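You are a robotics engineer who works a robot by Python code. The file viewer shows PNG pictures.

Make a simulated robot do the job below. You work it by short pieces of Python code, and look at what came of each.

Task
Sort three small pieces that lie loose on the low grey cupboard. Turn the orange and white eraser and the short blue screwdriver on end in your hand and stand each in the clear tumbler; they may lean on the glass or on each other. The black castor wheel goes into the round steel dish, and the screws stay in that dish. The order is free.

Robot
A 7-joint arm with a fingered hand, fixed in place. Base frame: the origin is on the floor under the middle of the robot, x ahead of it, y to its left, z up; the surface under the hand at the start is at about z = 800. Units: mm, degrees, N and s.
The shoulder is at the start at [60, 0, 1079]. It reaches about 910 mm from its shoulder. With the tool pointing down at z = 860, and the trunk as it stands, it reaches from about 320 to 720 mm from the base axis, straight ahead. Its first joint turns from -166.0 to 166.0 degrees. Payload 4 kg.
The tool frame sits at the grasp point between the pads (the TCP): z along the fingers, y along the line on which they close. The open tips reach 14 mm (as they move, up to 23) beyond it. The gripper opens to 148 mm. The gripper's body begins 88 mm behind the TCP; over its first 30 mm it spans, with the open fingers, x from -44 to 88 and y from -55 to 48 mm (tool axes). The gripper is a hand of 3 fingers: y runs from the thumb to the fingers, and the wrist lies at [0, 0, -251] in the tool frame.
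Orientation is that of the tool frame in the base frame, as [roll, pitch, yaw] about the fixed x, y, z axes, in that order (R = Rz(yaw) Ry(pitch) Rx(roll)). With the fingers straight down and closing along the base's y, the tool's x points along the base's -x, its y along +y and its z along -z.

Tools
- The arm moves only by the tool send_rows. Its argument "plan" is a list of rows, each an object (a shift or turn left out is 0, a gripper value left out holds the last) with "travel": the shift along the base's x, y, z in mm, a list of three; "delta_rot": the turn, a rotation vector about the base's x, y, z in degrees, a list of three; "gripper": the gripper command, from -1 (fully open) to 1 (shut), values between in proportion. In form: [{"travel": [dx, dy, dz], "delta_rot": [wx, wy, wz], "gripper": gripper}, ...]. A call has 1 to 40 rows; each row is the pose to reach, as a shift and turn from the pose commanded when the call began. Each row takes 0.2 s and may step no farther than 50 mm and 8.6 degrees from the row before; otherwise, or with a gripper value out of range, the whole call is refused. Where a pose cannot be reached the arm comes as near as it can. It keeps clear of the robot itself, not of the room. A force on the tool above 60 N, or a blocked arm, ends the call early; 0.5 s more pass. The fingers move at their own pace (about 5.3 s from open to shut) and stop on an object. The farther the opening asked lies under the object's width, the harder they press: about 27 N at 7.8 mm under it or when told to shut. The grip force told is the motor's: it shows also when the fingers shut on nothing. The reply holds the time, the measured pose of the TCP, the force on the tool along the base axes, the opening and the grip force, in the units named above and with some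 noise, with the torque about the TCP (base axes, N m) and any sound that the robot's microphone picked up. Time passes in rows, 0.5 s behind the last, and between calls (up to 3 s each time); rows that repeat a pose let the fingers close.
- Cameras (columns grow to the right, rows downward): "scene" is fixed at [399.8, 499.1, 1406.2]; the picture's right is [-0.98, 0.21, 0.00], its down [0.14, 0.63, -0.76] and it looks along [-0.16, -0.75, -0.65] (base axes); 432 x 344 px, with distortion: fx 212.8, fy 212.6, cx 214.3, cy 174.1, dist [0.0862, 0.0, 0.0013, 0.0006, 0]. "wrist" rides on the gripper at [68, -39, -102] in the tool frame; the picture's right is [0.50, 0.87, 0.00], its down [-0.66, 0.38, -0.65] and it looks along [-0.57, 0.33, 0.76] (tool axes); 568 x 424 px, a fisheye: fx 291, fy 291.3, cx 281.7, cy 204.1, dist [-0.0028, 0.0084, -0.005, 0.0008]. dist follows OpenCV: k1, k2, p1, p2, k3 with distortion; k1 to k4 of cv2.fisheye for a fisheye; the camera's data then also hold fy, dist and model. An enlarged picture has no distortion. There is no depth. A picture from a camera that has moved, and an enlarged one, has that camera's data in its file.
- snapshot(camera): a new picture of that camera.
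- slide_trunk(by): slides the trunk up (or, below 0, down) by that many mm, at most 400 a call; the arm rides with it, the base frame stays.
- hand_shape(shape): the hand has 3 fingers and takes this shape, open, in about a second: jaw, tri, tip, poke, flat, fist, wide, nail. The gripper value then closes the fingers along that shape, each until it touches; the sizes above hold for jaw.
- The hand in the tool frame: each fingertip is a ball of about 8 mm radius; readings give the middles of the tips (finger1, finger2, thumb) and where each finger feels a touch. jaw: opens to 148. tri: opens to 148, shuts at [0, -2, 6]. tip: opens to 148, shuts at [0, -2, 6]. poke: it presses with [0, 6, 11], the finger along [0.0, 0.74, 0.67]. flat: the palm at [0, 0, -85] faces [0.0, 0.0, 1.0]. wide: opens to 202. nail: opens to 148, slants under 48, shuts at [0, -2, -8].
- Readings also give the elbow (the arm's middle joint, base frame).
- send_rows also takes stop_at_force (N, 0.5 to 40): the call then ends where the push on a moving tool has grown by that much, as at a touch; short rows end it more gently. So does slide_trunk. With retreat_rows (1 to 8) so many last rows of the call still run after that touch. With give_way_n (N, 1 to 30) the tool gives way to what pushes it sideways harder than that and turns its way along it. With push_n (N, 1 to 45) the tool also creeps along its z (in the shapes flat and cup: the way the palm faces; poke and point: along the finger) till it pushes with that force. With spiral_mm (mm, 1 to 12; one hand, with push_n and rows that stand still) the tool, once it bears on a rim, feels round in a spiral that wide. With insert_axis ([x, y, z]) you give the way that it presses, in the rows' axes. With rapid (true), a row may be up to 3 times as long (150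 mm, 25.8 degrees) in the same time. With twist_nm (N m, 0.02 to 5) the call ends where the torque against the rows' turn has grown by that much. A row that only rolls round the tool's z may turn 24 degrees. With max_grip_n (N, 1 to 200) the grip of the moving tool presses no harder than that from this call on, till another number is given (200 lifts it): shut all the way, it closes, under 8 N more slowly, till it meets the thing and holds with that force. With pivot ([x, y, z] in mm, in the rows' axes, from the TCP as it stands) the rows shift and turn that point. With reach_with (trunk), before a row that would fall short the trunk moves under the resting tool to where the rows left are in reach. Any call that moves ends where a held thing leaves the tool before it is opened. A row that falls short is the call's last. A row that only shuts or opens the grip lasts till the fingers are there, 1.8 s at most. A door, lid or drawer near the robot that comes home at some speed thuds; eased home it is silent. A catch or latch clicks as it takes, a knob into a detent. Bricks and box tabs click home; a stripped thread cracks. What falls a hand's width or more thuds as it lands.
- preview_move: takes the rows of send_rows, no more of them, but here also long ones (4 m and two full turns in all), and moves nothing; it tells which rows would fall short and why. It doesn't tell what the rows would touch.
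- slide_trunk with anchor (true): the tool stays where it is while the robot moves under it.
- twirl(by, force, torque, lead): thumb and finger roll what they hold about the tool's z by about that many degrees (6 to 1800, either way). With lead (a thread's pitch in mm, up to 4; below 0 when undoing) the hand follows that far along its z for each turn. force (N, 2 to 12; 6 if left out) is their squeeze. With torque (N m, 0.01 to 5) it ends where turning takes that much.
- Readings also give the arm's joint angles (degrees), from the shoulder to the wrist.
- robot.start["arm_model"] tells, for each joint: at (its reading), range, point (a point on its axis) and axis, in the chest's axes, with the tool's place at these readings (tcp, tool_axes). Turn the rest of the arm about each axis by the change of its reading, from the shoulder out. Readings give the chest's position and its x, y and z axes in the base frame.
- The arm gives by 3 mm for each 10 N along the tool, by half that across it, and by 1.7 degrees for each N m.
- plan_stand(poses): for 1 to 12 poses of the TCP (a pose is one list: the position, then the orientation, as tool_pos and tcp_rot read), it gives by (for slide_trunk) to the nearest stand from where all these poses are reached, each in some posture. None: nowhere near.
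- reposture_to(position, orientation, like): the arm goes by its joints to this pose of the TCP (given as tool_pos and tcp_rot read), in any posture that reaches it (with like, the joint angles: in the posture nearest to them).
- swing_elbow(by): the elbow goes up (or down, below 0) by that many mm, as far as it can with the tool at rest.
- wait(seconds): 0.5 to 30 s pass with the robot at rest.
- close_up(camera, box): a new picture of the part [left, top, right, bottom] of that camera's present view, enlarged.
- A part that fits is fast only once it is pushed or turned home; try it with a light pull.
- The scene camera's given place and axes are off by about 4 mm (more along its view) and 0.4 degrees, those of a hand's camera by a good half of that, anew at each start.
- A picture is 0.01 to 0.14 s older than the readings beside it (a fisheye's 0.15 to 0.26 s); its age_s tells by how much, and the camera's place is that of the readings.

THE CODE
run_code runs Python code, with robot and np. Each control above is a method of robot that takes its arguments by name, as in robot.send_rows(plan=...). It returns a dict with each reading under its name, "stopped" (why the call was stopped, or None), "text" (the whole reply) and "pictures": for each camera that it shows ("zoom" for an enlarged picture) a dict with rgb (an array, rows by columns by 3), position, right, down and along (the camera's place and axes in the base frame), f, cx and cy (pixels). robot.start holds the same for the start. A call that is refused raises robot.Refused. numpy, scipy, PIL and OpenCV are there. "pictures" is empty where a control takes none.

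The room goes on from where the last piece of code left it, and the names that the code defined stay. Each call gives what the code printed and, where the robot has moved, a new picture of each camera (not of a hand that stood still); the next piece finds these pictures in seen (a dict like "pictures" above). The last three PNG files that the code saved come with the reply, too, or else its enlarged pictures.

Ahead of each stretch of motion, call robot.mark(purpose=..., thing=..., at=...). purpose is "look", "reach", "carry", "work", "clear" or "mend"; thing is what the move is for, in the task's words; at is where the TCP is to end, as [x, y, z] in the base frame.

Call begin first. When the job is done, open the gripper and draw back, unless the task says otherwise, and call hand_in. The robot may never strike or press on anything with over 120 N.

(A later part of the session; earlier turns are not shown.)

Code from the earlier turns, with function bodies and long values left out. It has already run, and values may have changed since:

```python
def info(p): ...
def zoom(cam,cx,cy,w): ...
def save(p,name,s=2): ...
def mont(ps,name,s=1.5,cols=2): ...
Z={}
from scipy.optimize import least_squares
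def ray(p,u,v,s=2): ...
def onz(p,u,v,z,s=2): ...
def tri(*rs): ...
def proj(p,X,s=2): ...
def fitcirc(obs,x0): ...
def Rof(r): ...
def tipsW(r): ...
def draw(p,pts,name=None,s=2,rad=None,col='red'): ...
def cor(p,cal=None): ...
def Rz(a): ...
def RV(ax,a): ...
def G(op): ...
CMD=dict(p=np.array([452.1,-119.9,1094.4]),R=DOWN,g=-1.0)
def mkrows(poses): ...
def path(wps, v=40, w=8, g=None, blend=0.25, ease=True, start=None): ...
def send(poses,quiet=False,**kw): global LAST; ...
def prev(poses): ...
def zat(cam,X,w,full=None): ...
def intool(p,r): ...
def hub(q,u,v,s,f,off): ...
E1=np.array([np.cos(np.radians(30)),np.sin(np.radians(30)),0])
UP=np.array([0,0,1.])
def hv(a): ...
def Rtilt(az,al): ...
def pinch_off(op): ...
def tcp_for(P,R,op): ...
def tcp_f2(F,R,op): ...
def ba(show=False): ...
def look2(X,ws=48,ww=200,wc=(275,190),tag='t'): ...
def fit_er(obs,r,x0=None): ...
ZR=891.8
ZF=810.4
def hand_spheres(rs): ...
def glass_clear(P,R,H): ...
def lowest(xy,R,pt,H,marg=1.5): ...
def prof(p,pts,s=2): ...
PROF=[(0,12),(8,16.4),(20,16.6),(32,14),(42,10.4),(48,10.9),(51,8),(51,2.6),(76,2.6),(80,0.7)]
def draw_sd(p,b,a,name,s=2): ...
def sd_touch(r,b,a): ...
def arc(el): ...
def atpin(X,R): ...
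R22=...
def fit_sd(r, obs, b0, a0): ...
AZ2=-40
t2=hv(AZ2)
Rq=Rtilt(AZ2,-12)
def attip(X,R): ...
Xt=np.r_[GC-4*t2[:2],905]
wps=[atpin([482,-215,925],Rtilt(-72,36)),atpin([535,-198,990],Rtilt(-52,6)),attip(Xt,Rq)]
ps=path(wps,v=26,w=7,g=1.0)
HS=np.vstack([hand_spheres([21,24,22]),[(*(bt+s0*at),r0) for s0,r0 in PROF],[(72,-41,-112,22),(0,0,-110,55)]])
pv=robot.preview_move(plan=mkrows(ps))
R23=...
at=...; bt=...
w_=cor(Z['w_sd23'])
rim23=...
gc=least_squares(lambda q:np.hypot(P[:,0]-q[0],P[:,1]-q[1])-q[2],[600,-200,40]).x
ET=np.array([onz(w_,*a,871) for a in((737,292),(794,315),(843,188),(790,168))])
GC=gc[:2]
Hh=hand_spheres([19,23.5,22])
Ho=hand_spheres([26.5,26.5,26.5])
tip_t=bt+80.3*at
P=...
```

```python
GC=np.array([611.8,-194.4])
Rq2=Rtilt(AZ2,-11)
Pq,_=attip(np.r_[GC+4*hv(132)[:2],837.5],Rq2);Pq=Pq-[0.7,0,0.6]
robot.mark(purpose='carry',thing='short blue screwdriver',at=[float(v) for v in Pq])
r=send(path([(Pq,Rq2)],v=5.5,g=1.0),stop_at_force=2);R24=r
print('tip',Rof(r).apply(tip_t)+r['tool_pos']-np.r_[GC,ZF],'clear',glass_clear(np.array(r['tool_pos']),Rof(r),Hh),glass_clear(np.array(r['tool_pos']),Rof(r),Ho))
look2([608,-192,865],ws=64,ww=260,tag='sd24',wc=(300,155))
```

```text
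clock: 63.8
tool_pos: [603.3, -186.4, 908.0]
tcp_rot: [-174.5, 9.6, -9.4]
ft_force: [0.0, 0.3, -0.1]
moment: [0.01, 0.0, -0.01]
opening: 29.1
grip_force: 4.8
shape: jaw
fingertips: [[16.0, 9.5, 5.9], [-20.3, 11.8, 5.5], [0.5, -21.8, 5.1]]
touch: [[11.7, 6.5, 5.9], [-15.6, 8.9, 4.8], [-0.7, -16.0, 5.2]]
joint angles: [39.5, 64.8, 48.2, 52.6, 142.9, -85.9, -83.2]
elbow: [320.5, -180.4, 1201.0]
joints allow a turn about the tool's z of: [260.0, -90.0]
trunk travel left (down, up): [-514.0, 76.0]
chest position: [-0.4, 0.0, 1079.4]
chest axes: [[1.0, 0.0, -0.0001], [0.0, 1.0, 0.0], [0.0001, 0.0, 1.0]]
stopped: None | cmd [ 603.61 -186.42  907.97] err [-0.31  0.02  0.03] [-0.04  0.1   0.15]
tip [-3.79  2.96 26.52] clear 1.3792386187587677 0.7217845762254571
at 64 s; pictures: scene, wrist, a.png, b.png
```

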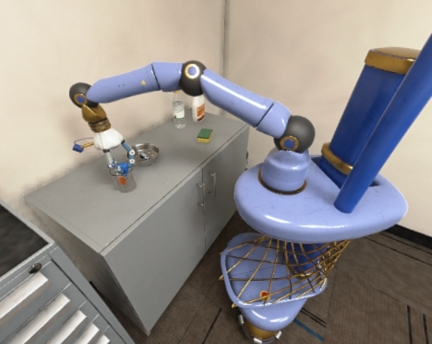

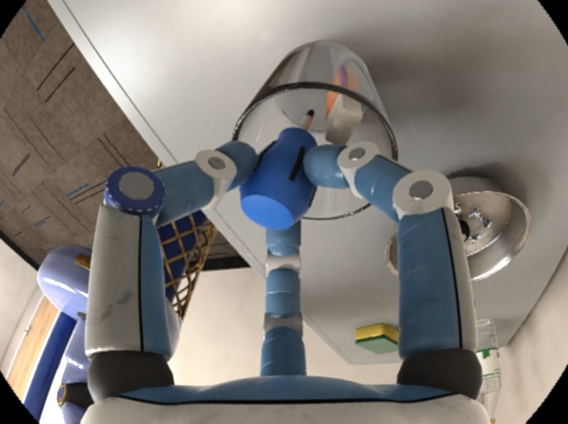

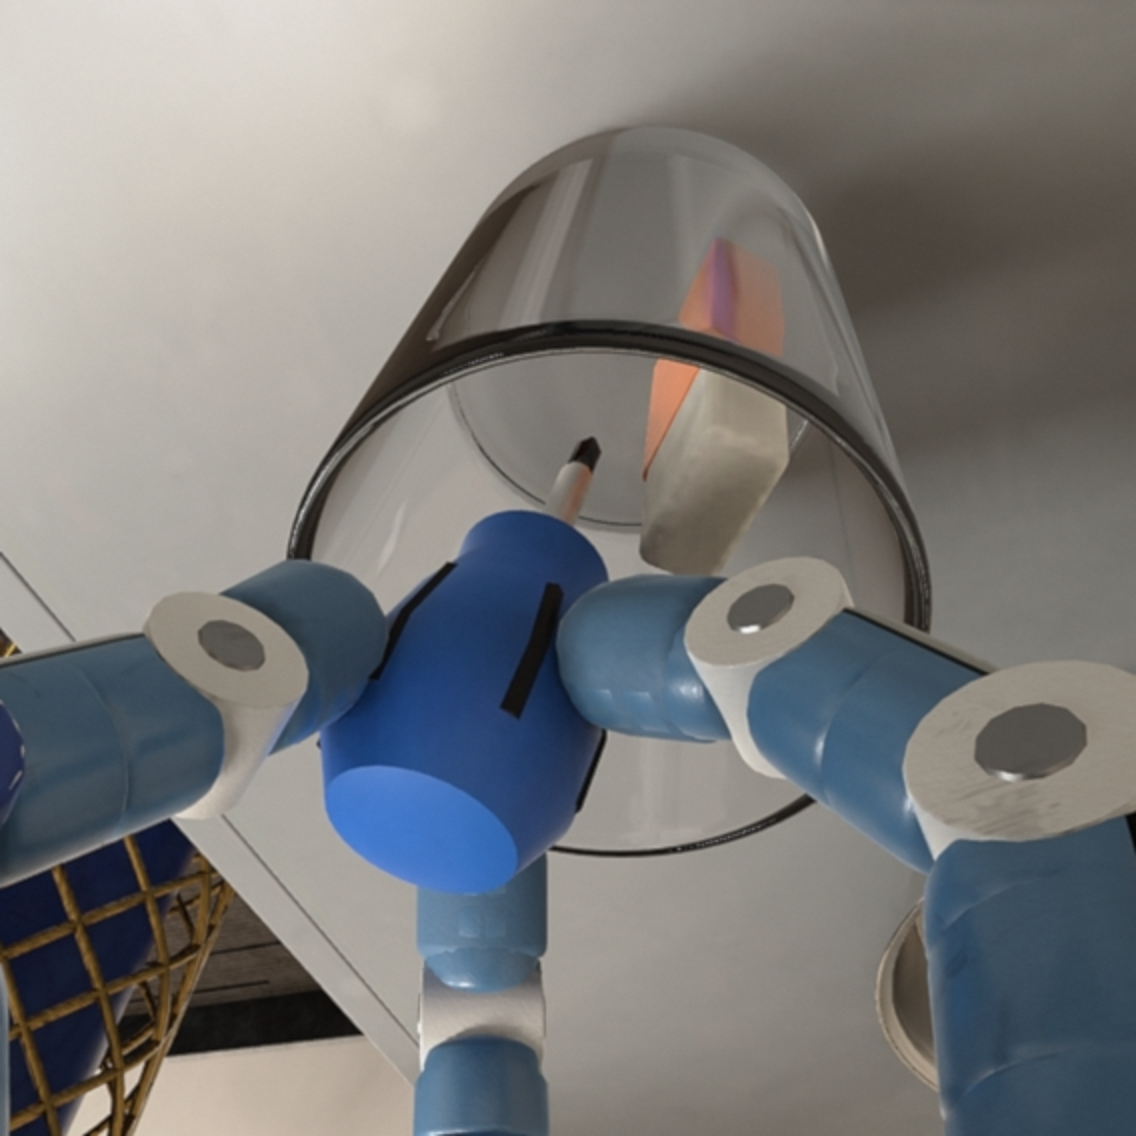

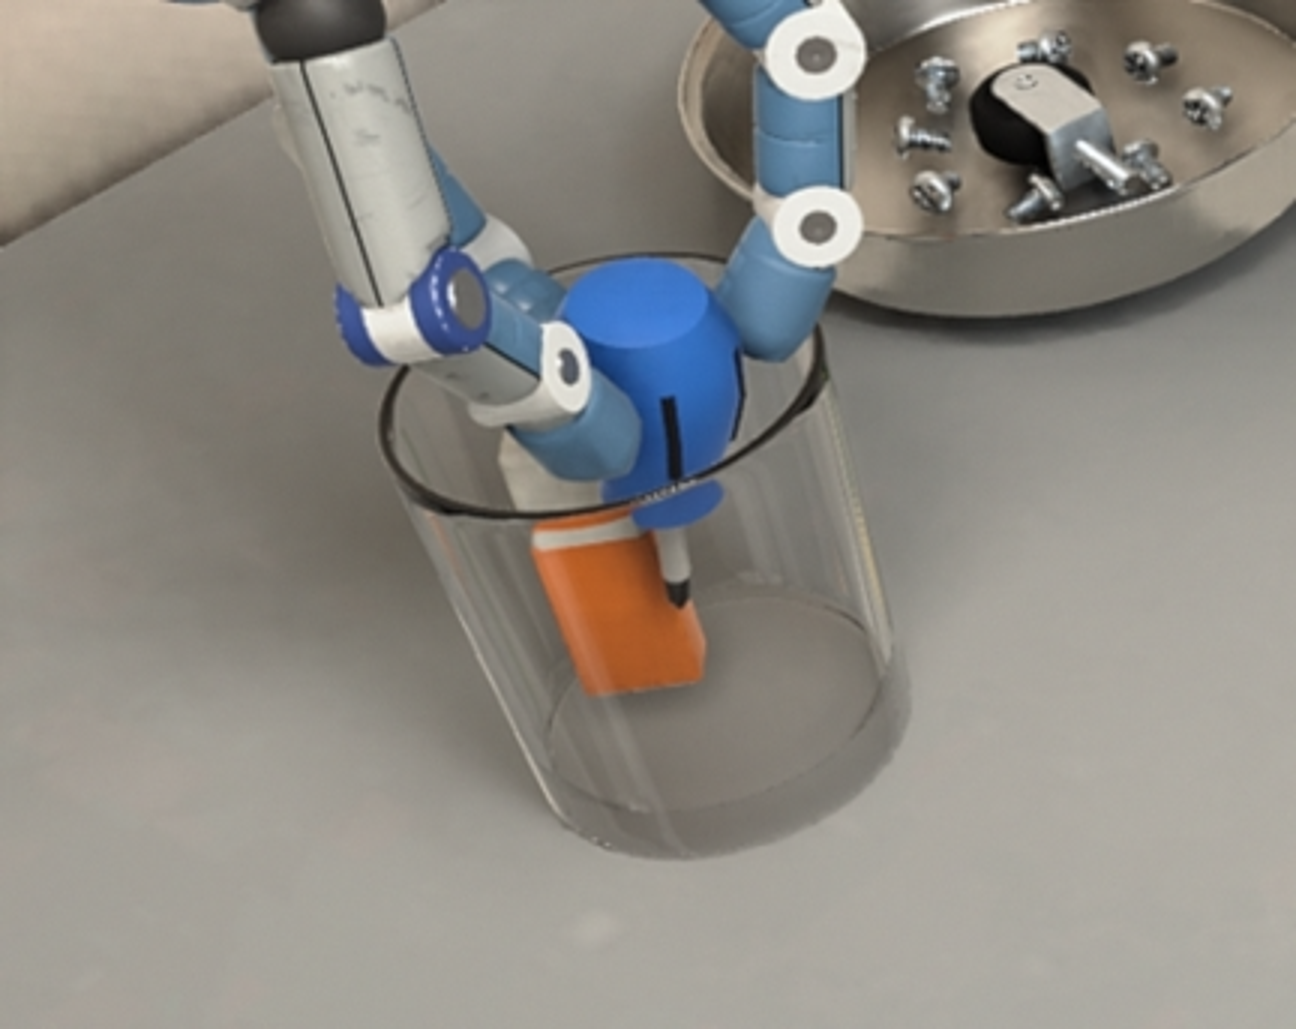

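```python
P1=CMD['p']+[1.3,-0.6,0]
robot.mark(purpose='clear',thing='short blue screwdriver',at=[float(v) for v in P1+[-6,3,55]])
ps=[(P1,Rq2,1.0),(P1,Rq2,G(39))]+[(P1+d,Rq2,G(o)) for d,o in(([0,0,3],39),([0,0,14],42),([-2,1,34],50),([-6,3,55],60))]
r=send(ps);R25=r
look2([610,-193,855],ws=56,ww=190,tag='sd25',wc=(325,95))
```

```text
clock: 66.2
tool_pos: [598.4, -183.7, 964.6]
tcp_rot: [-174.6, 9.4, -9.5]
ft_force: [-0.2, 0.2, 0.0]
moment: [0.02, -0.01, -0.03]
opening: 59.9
grip_force: 0.0
shape: jaw
fingertips: [[32.9, 18.9, 6.9], [-33.4, 19.1, 6.0], [0.2, -38.5, 5.8]]
joint angles: [39.8, 60.5, 50.1, 50.9, 144.1, -91.6, -83.3]
elbow: [312.8, -173.6, 1224.0]
joints allow a turn about the tool's z of: [260.0, -90.0]
trunk travel left (down, up): [-514.0, 76.0]
chest position: [-0.4, 0.0, 1079.3]
chest axes: [[1.0, 0.0, -0.0002], [0.0, 1.0, 0.0], [0.0002, 0.0, 1.0]]
stopped: None | cmd [ 598.91 -184.02  962.97] err [-0.51  0.32  1.63] [-0.17 -0.09  0.06]
at 66 s; pictures: scene, wrist, a.png, b.png
```

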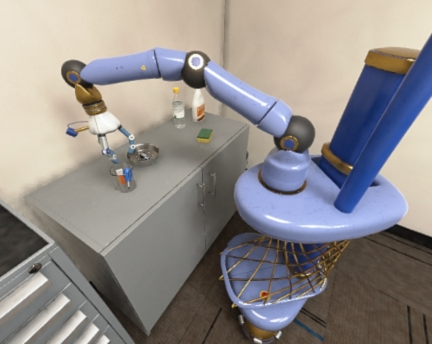

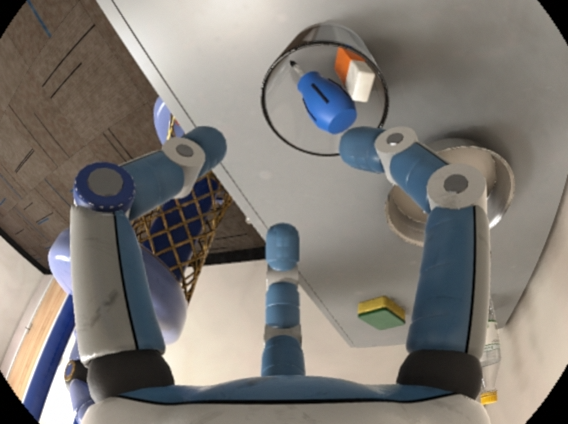

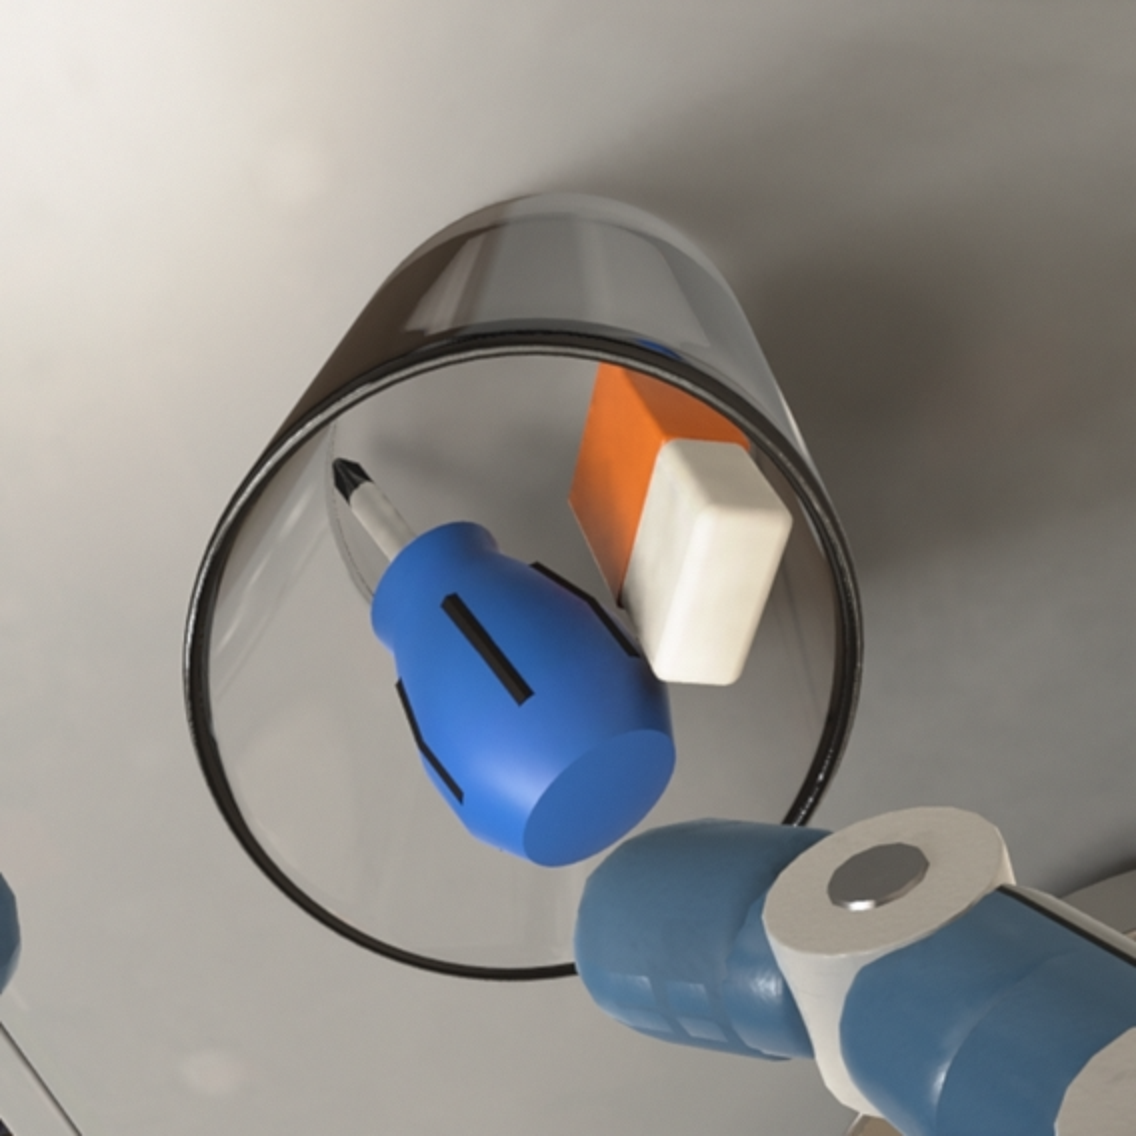

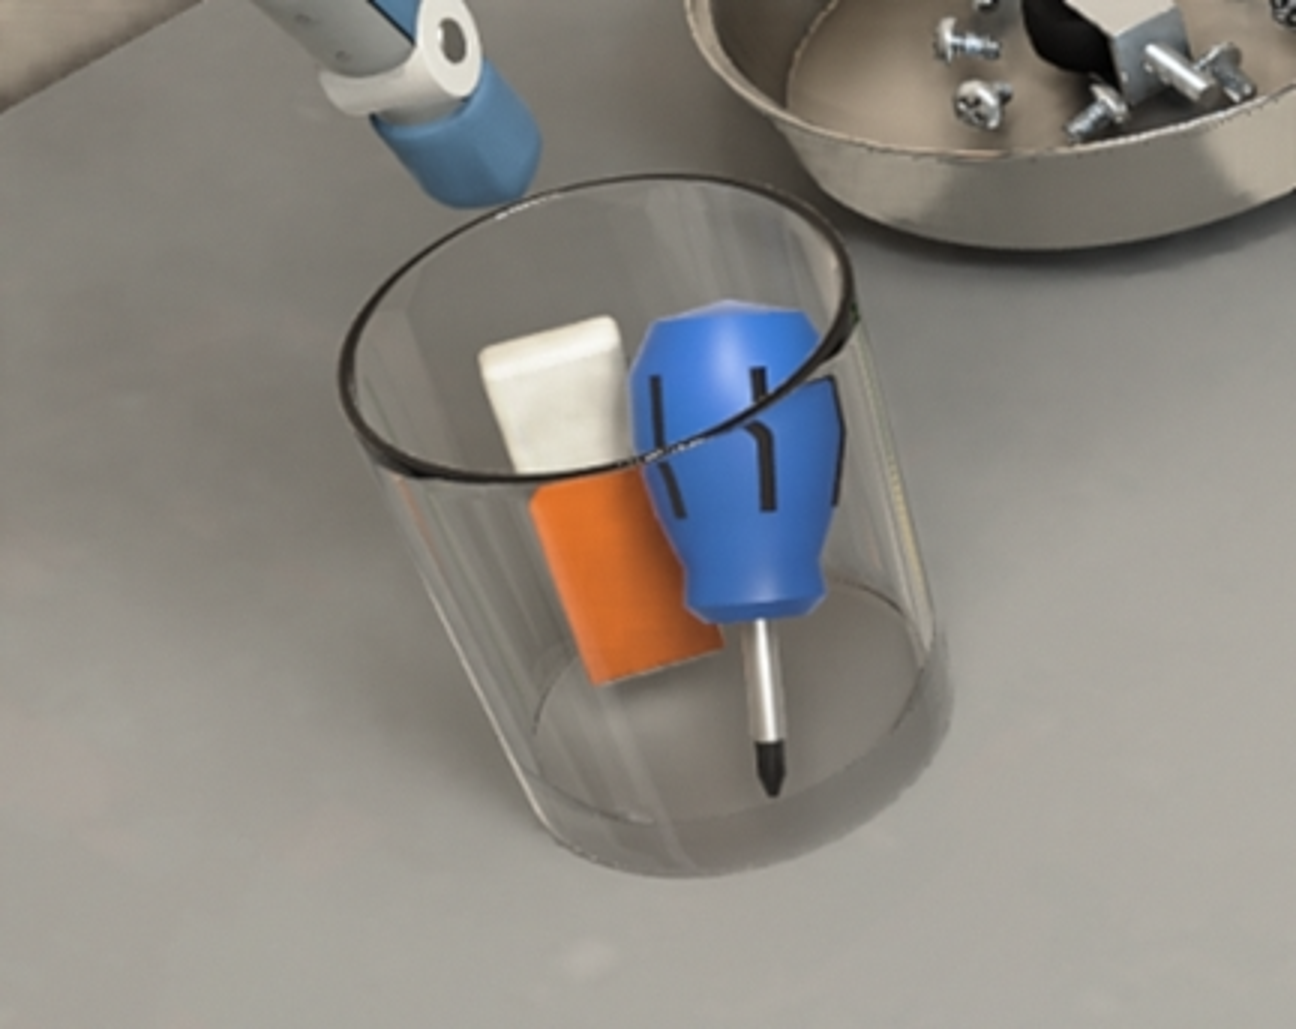

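```python
b_,a_=fit_sd(R25,[('w_sd25',2,(338,460),[(523,845),(545,795),(590,750),(650,729),(675,755),(655,805),(600,851),(550,866)],[(372,615),(385,570),(420,536),(465,521),(495,538)]),
 ('s_sd25',3,(772,797),[],[])],np.array([600,-215,868.]),np.array([0.1,0.7,-0.7]))
B=Rof(R25).apply(b_)+R25['tool_pos'];A_=Rof(R25).apply(a_);print(B[:2]-GC,(B+80.3*A_)[:2]-GC)
print(tri(ray(cor(Z['w_sd25']),599,798),ray(cor(Z['s_sd25']),729,314,3)),tri(ray(cor(Z['w_sd25']),338,460),ray(cor(Z['s_sd25']),772,797,3)))
for a,b in(((697,508),(481,362)),((657,678),(618,330)),((668,440),(528,497))): print(tri(ray(cor(Z['w_sd25']),*a),ray(cor(Z['s_sd25']),*b,3)))
look2([610,-193,855],ws=56,ww=190,tag='sd26',wc=(325,95))
draw_sd(cor(Z['w_sd26']),B,A_,'a.png')
```

```text
cost 5.9 butt [ 596.65 -215.1   873.14] tip [ 600.86 -164.34  811.06] tilt 39.4 sceneoff [0.84 0.08 0.2 ]
tool: butt [18.35 39.55 86.33] axis [ 0.07 -0.56  0.83] beta -14.5 side -31.3
[-15.15 -20.7 ] [-10.94  30.06]
(array([ 597.51, -214.5 ,  874.77]), [0.3, 0.3]) (array([ 601.48, -163.82,  811.74]), [0.1, 0.1])
(array([ 635.75, -206.19,  877.14]), [0.8, 0.8])
(array([ 615.35, -213.04,  875.07]), [0.8, 0.8])
(array([ 634.63, -203.51,  850.61]), [0.1, 0.1])
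at 66 s; pictures: b.png, a.png
```

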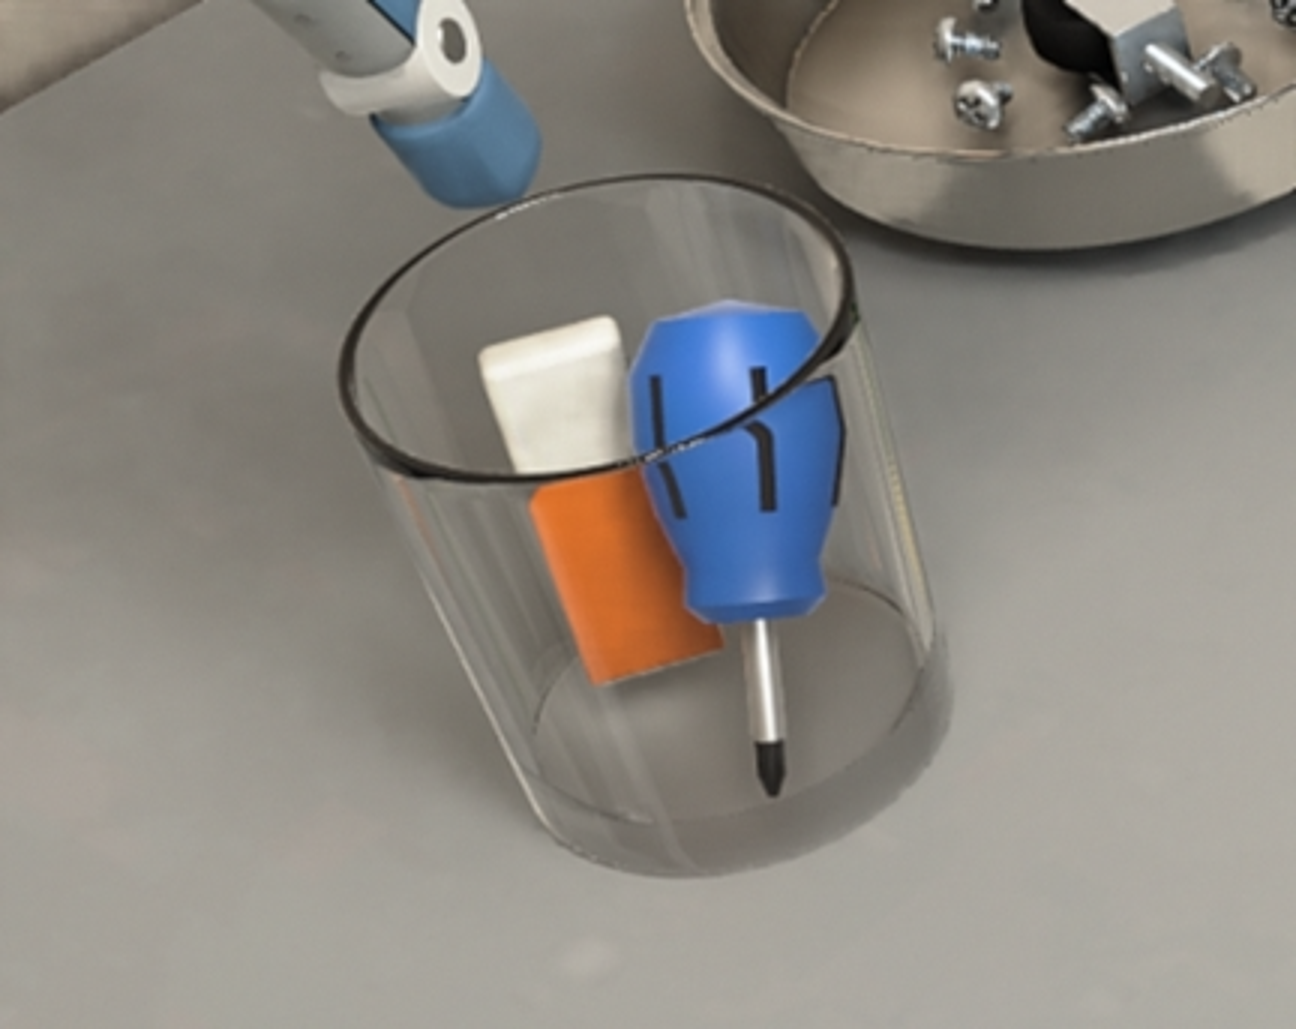

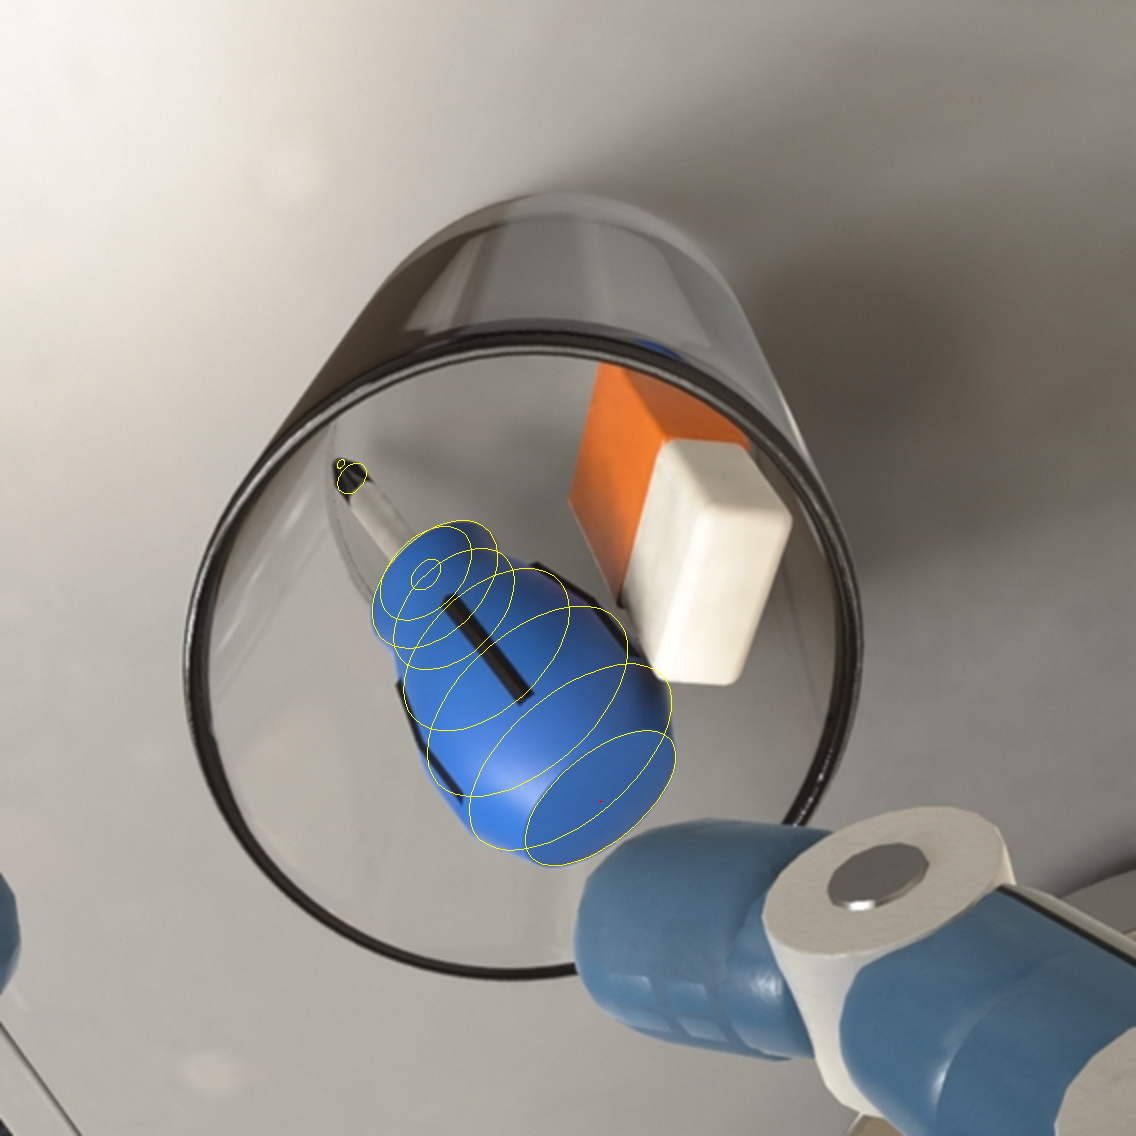

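```python
Pe=np.array([530,-150,1050.])
robot.mark(purpose='clear',thing='short blue screwdriver',at=[float(v) for v in Pe])
r=send(path([(Pe,Rtilt(AZ2,0))],v=10,g=-1.0));R27=r
Z['s_end']=zat('scene',[610,-193,855],56)
print('change in the tumbler picture',np.abs(Z['s_end']['rgb'][90:300,110:330].astype(int)-Z['s_sd26']['rgb'][90:300,110:330]).mean())
save(Z['s_end'],'a.png',3)
Z['w_end']=zat('wrist',[610,-193,850],130);draw_sd(cor(Z['w_end']),B,A_,'b.png')
Z['s_all']=robot.close_up(camera='scene',box=[80,65,240,205])['pictures']['zoom'];save(Z['s_all'],'c.png',3)
```

```text
clock: 69.1
tool_pos: [530.6, -149.4, 1051.4]
tcp_rot: [179.8, 0.2, -9.8]
ft_force: [0.5, 0.6, -0.5]
moment: [0.01, 0.01, 0.01]
opening: 147.7
grip_force: 0.1
shape: jaw
fingertips: [[70.9, 40.8, 5.3], [-71.2, 41.2, 7.2], [0.7, -82.2, 6.4]]
joint angles: [54.4, 35.5, 57.1, 83.1, 149.9, -77.7, -75.9]
elbow: [208.3, -154.0, 1343.3]
joints allow a turn about the tool's z of: [250.0, -110.0]
trunk travel left (down, up): [-514.0, 76.0]
chest position: [-0.6, 0.0, 1079.0]
chest axes: [[1.0, 0.0, 0.0], [0.0, 1.0, 0.0], [0.0, 0.0, 1.0]]
stopped: None | cmd [ 530. -150. 1050.] err [0.6 0.6 1.4] [-0.16  0.23  0.2 ]
change in the tumbler picture 7.114213564213564
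at 69 s; pictures: scene, wrist, a.png, b.png, c.png
```

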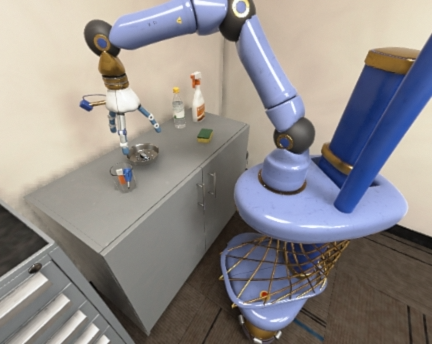

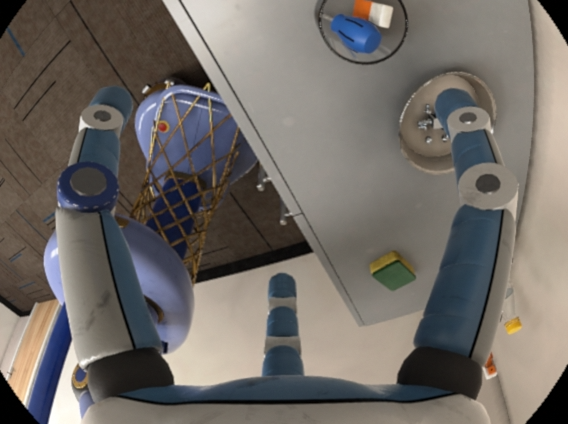

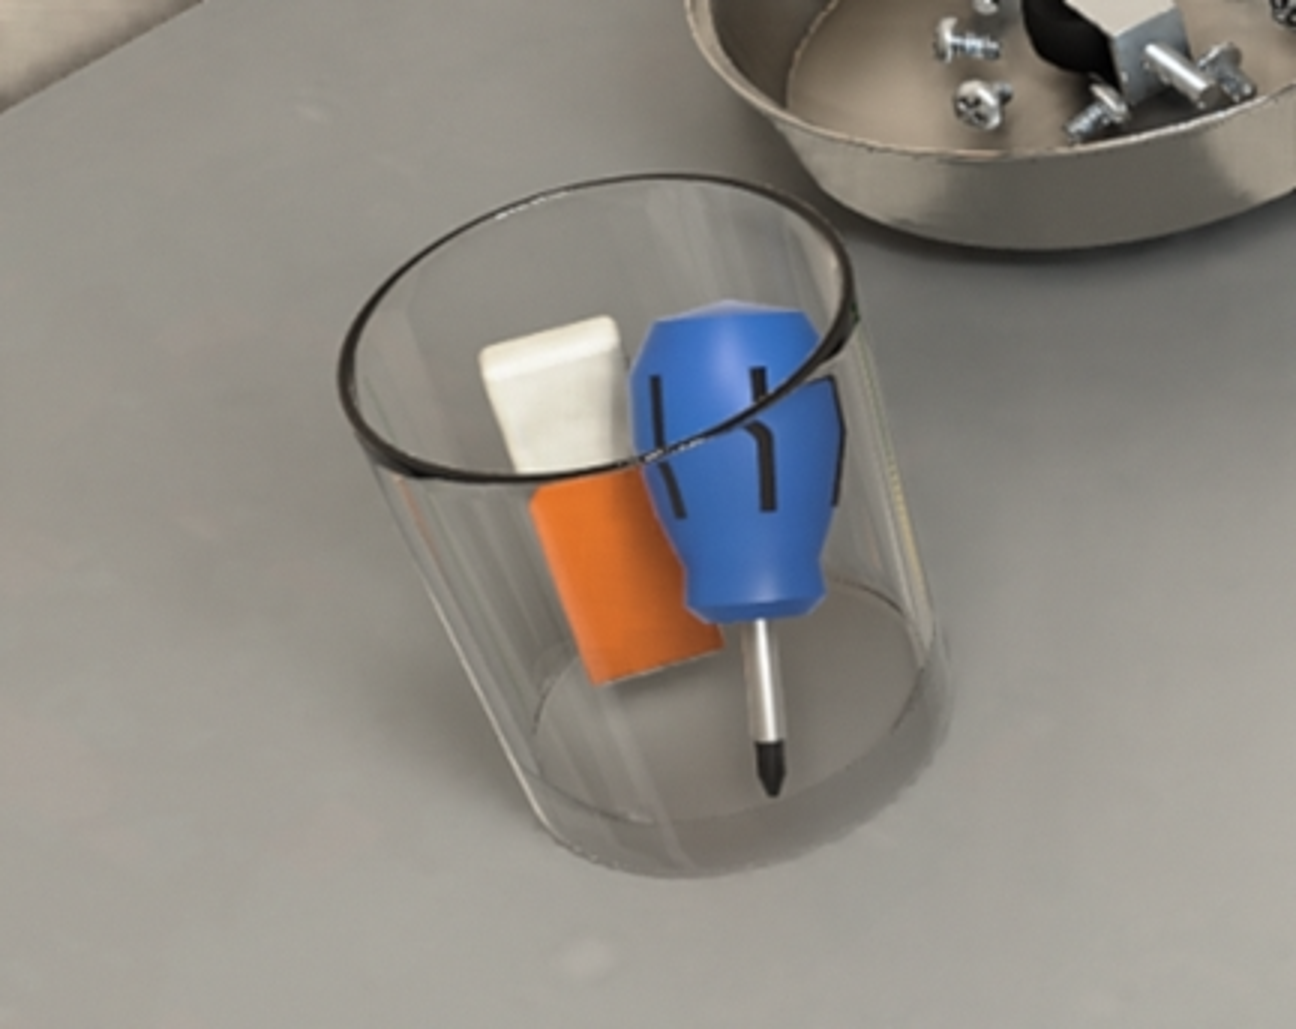

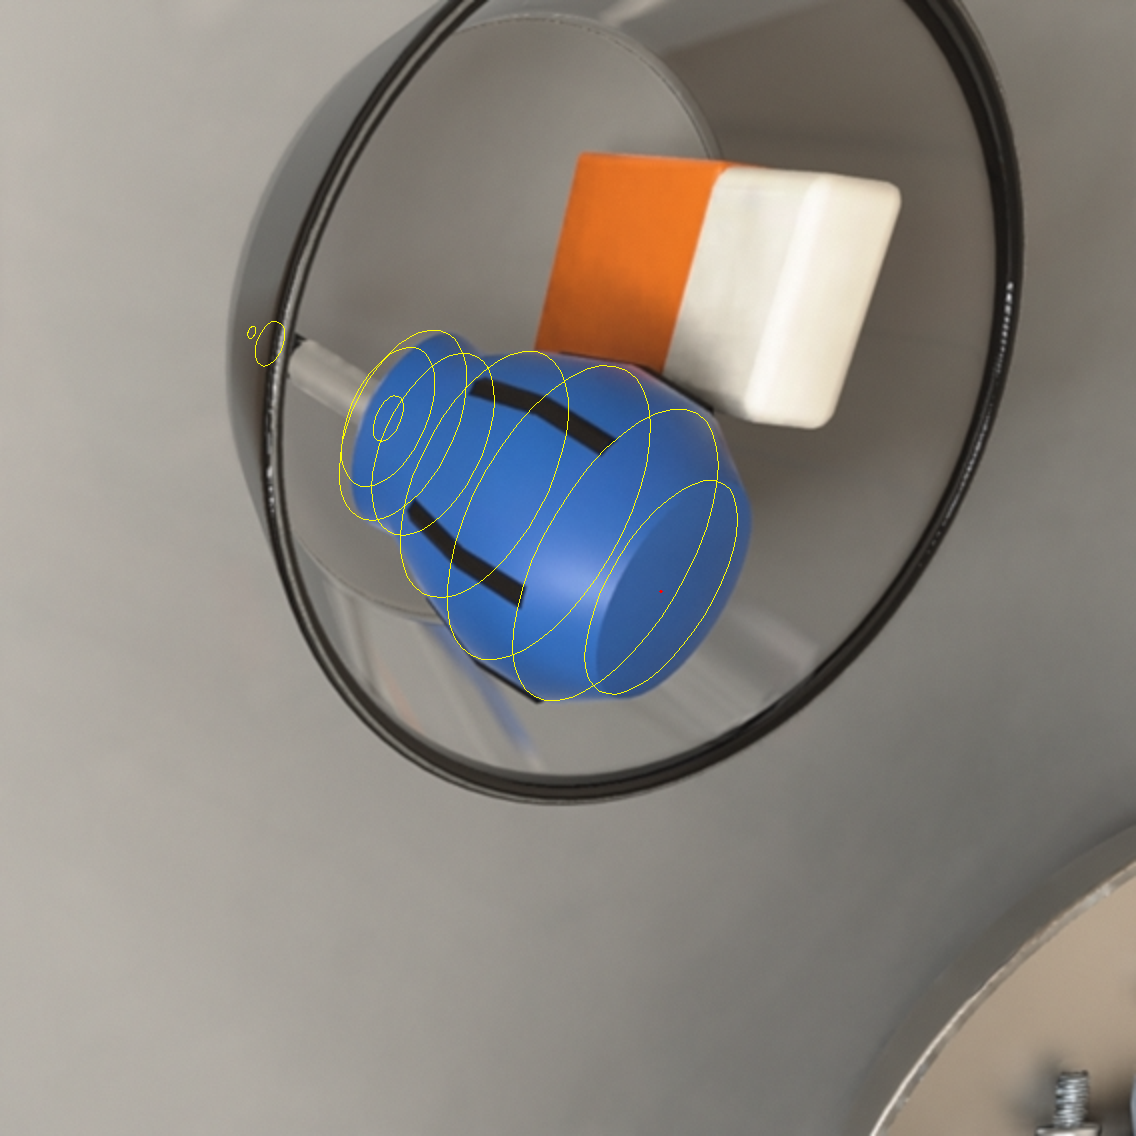

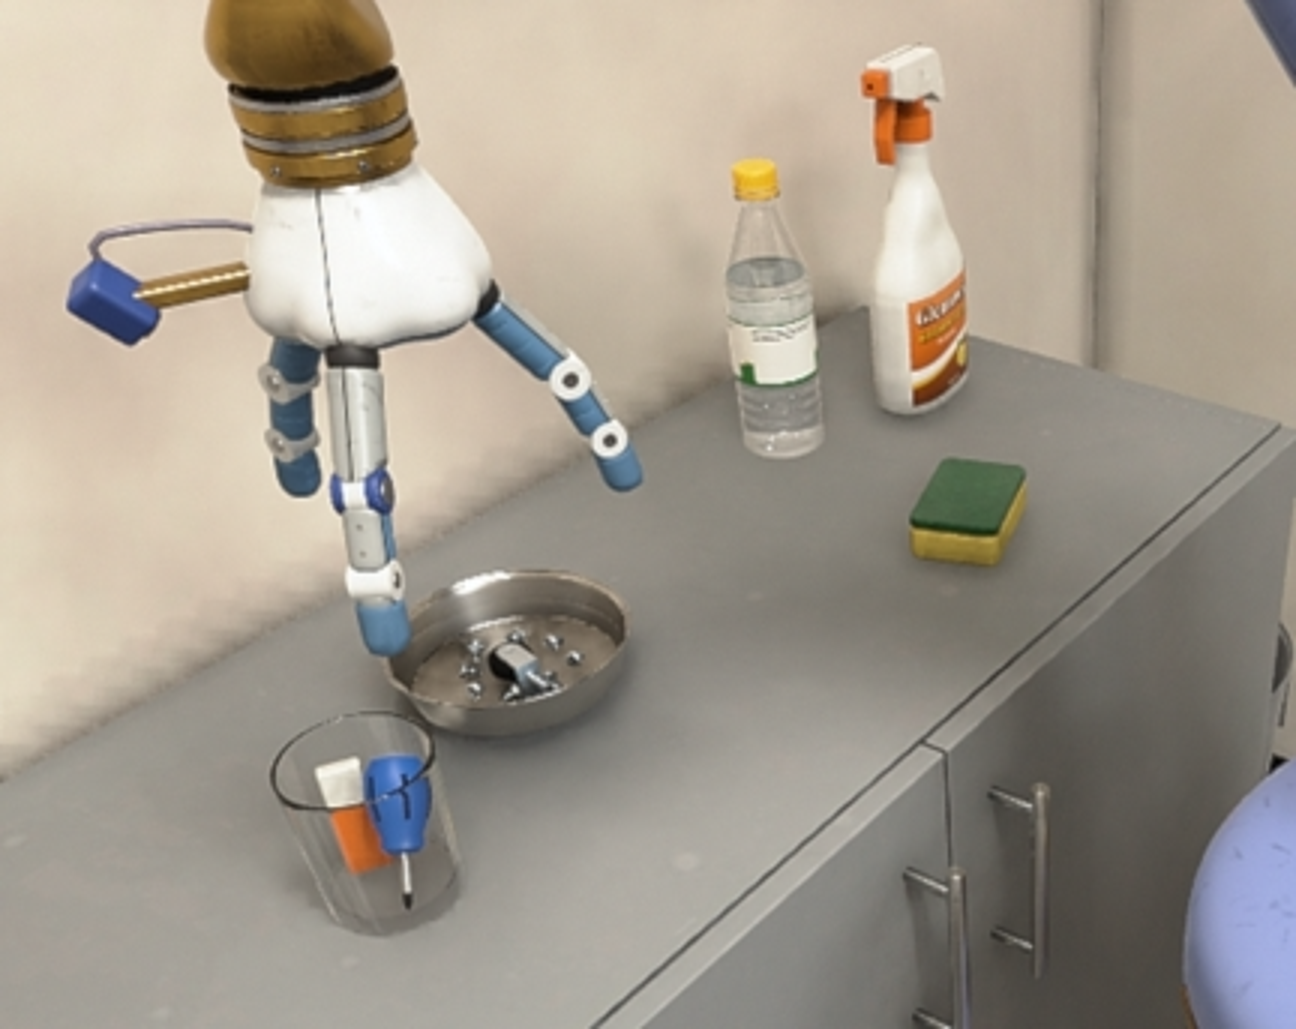

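Request:
hand_in()

```text
Handed in.
```

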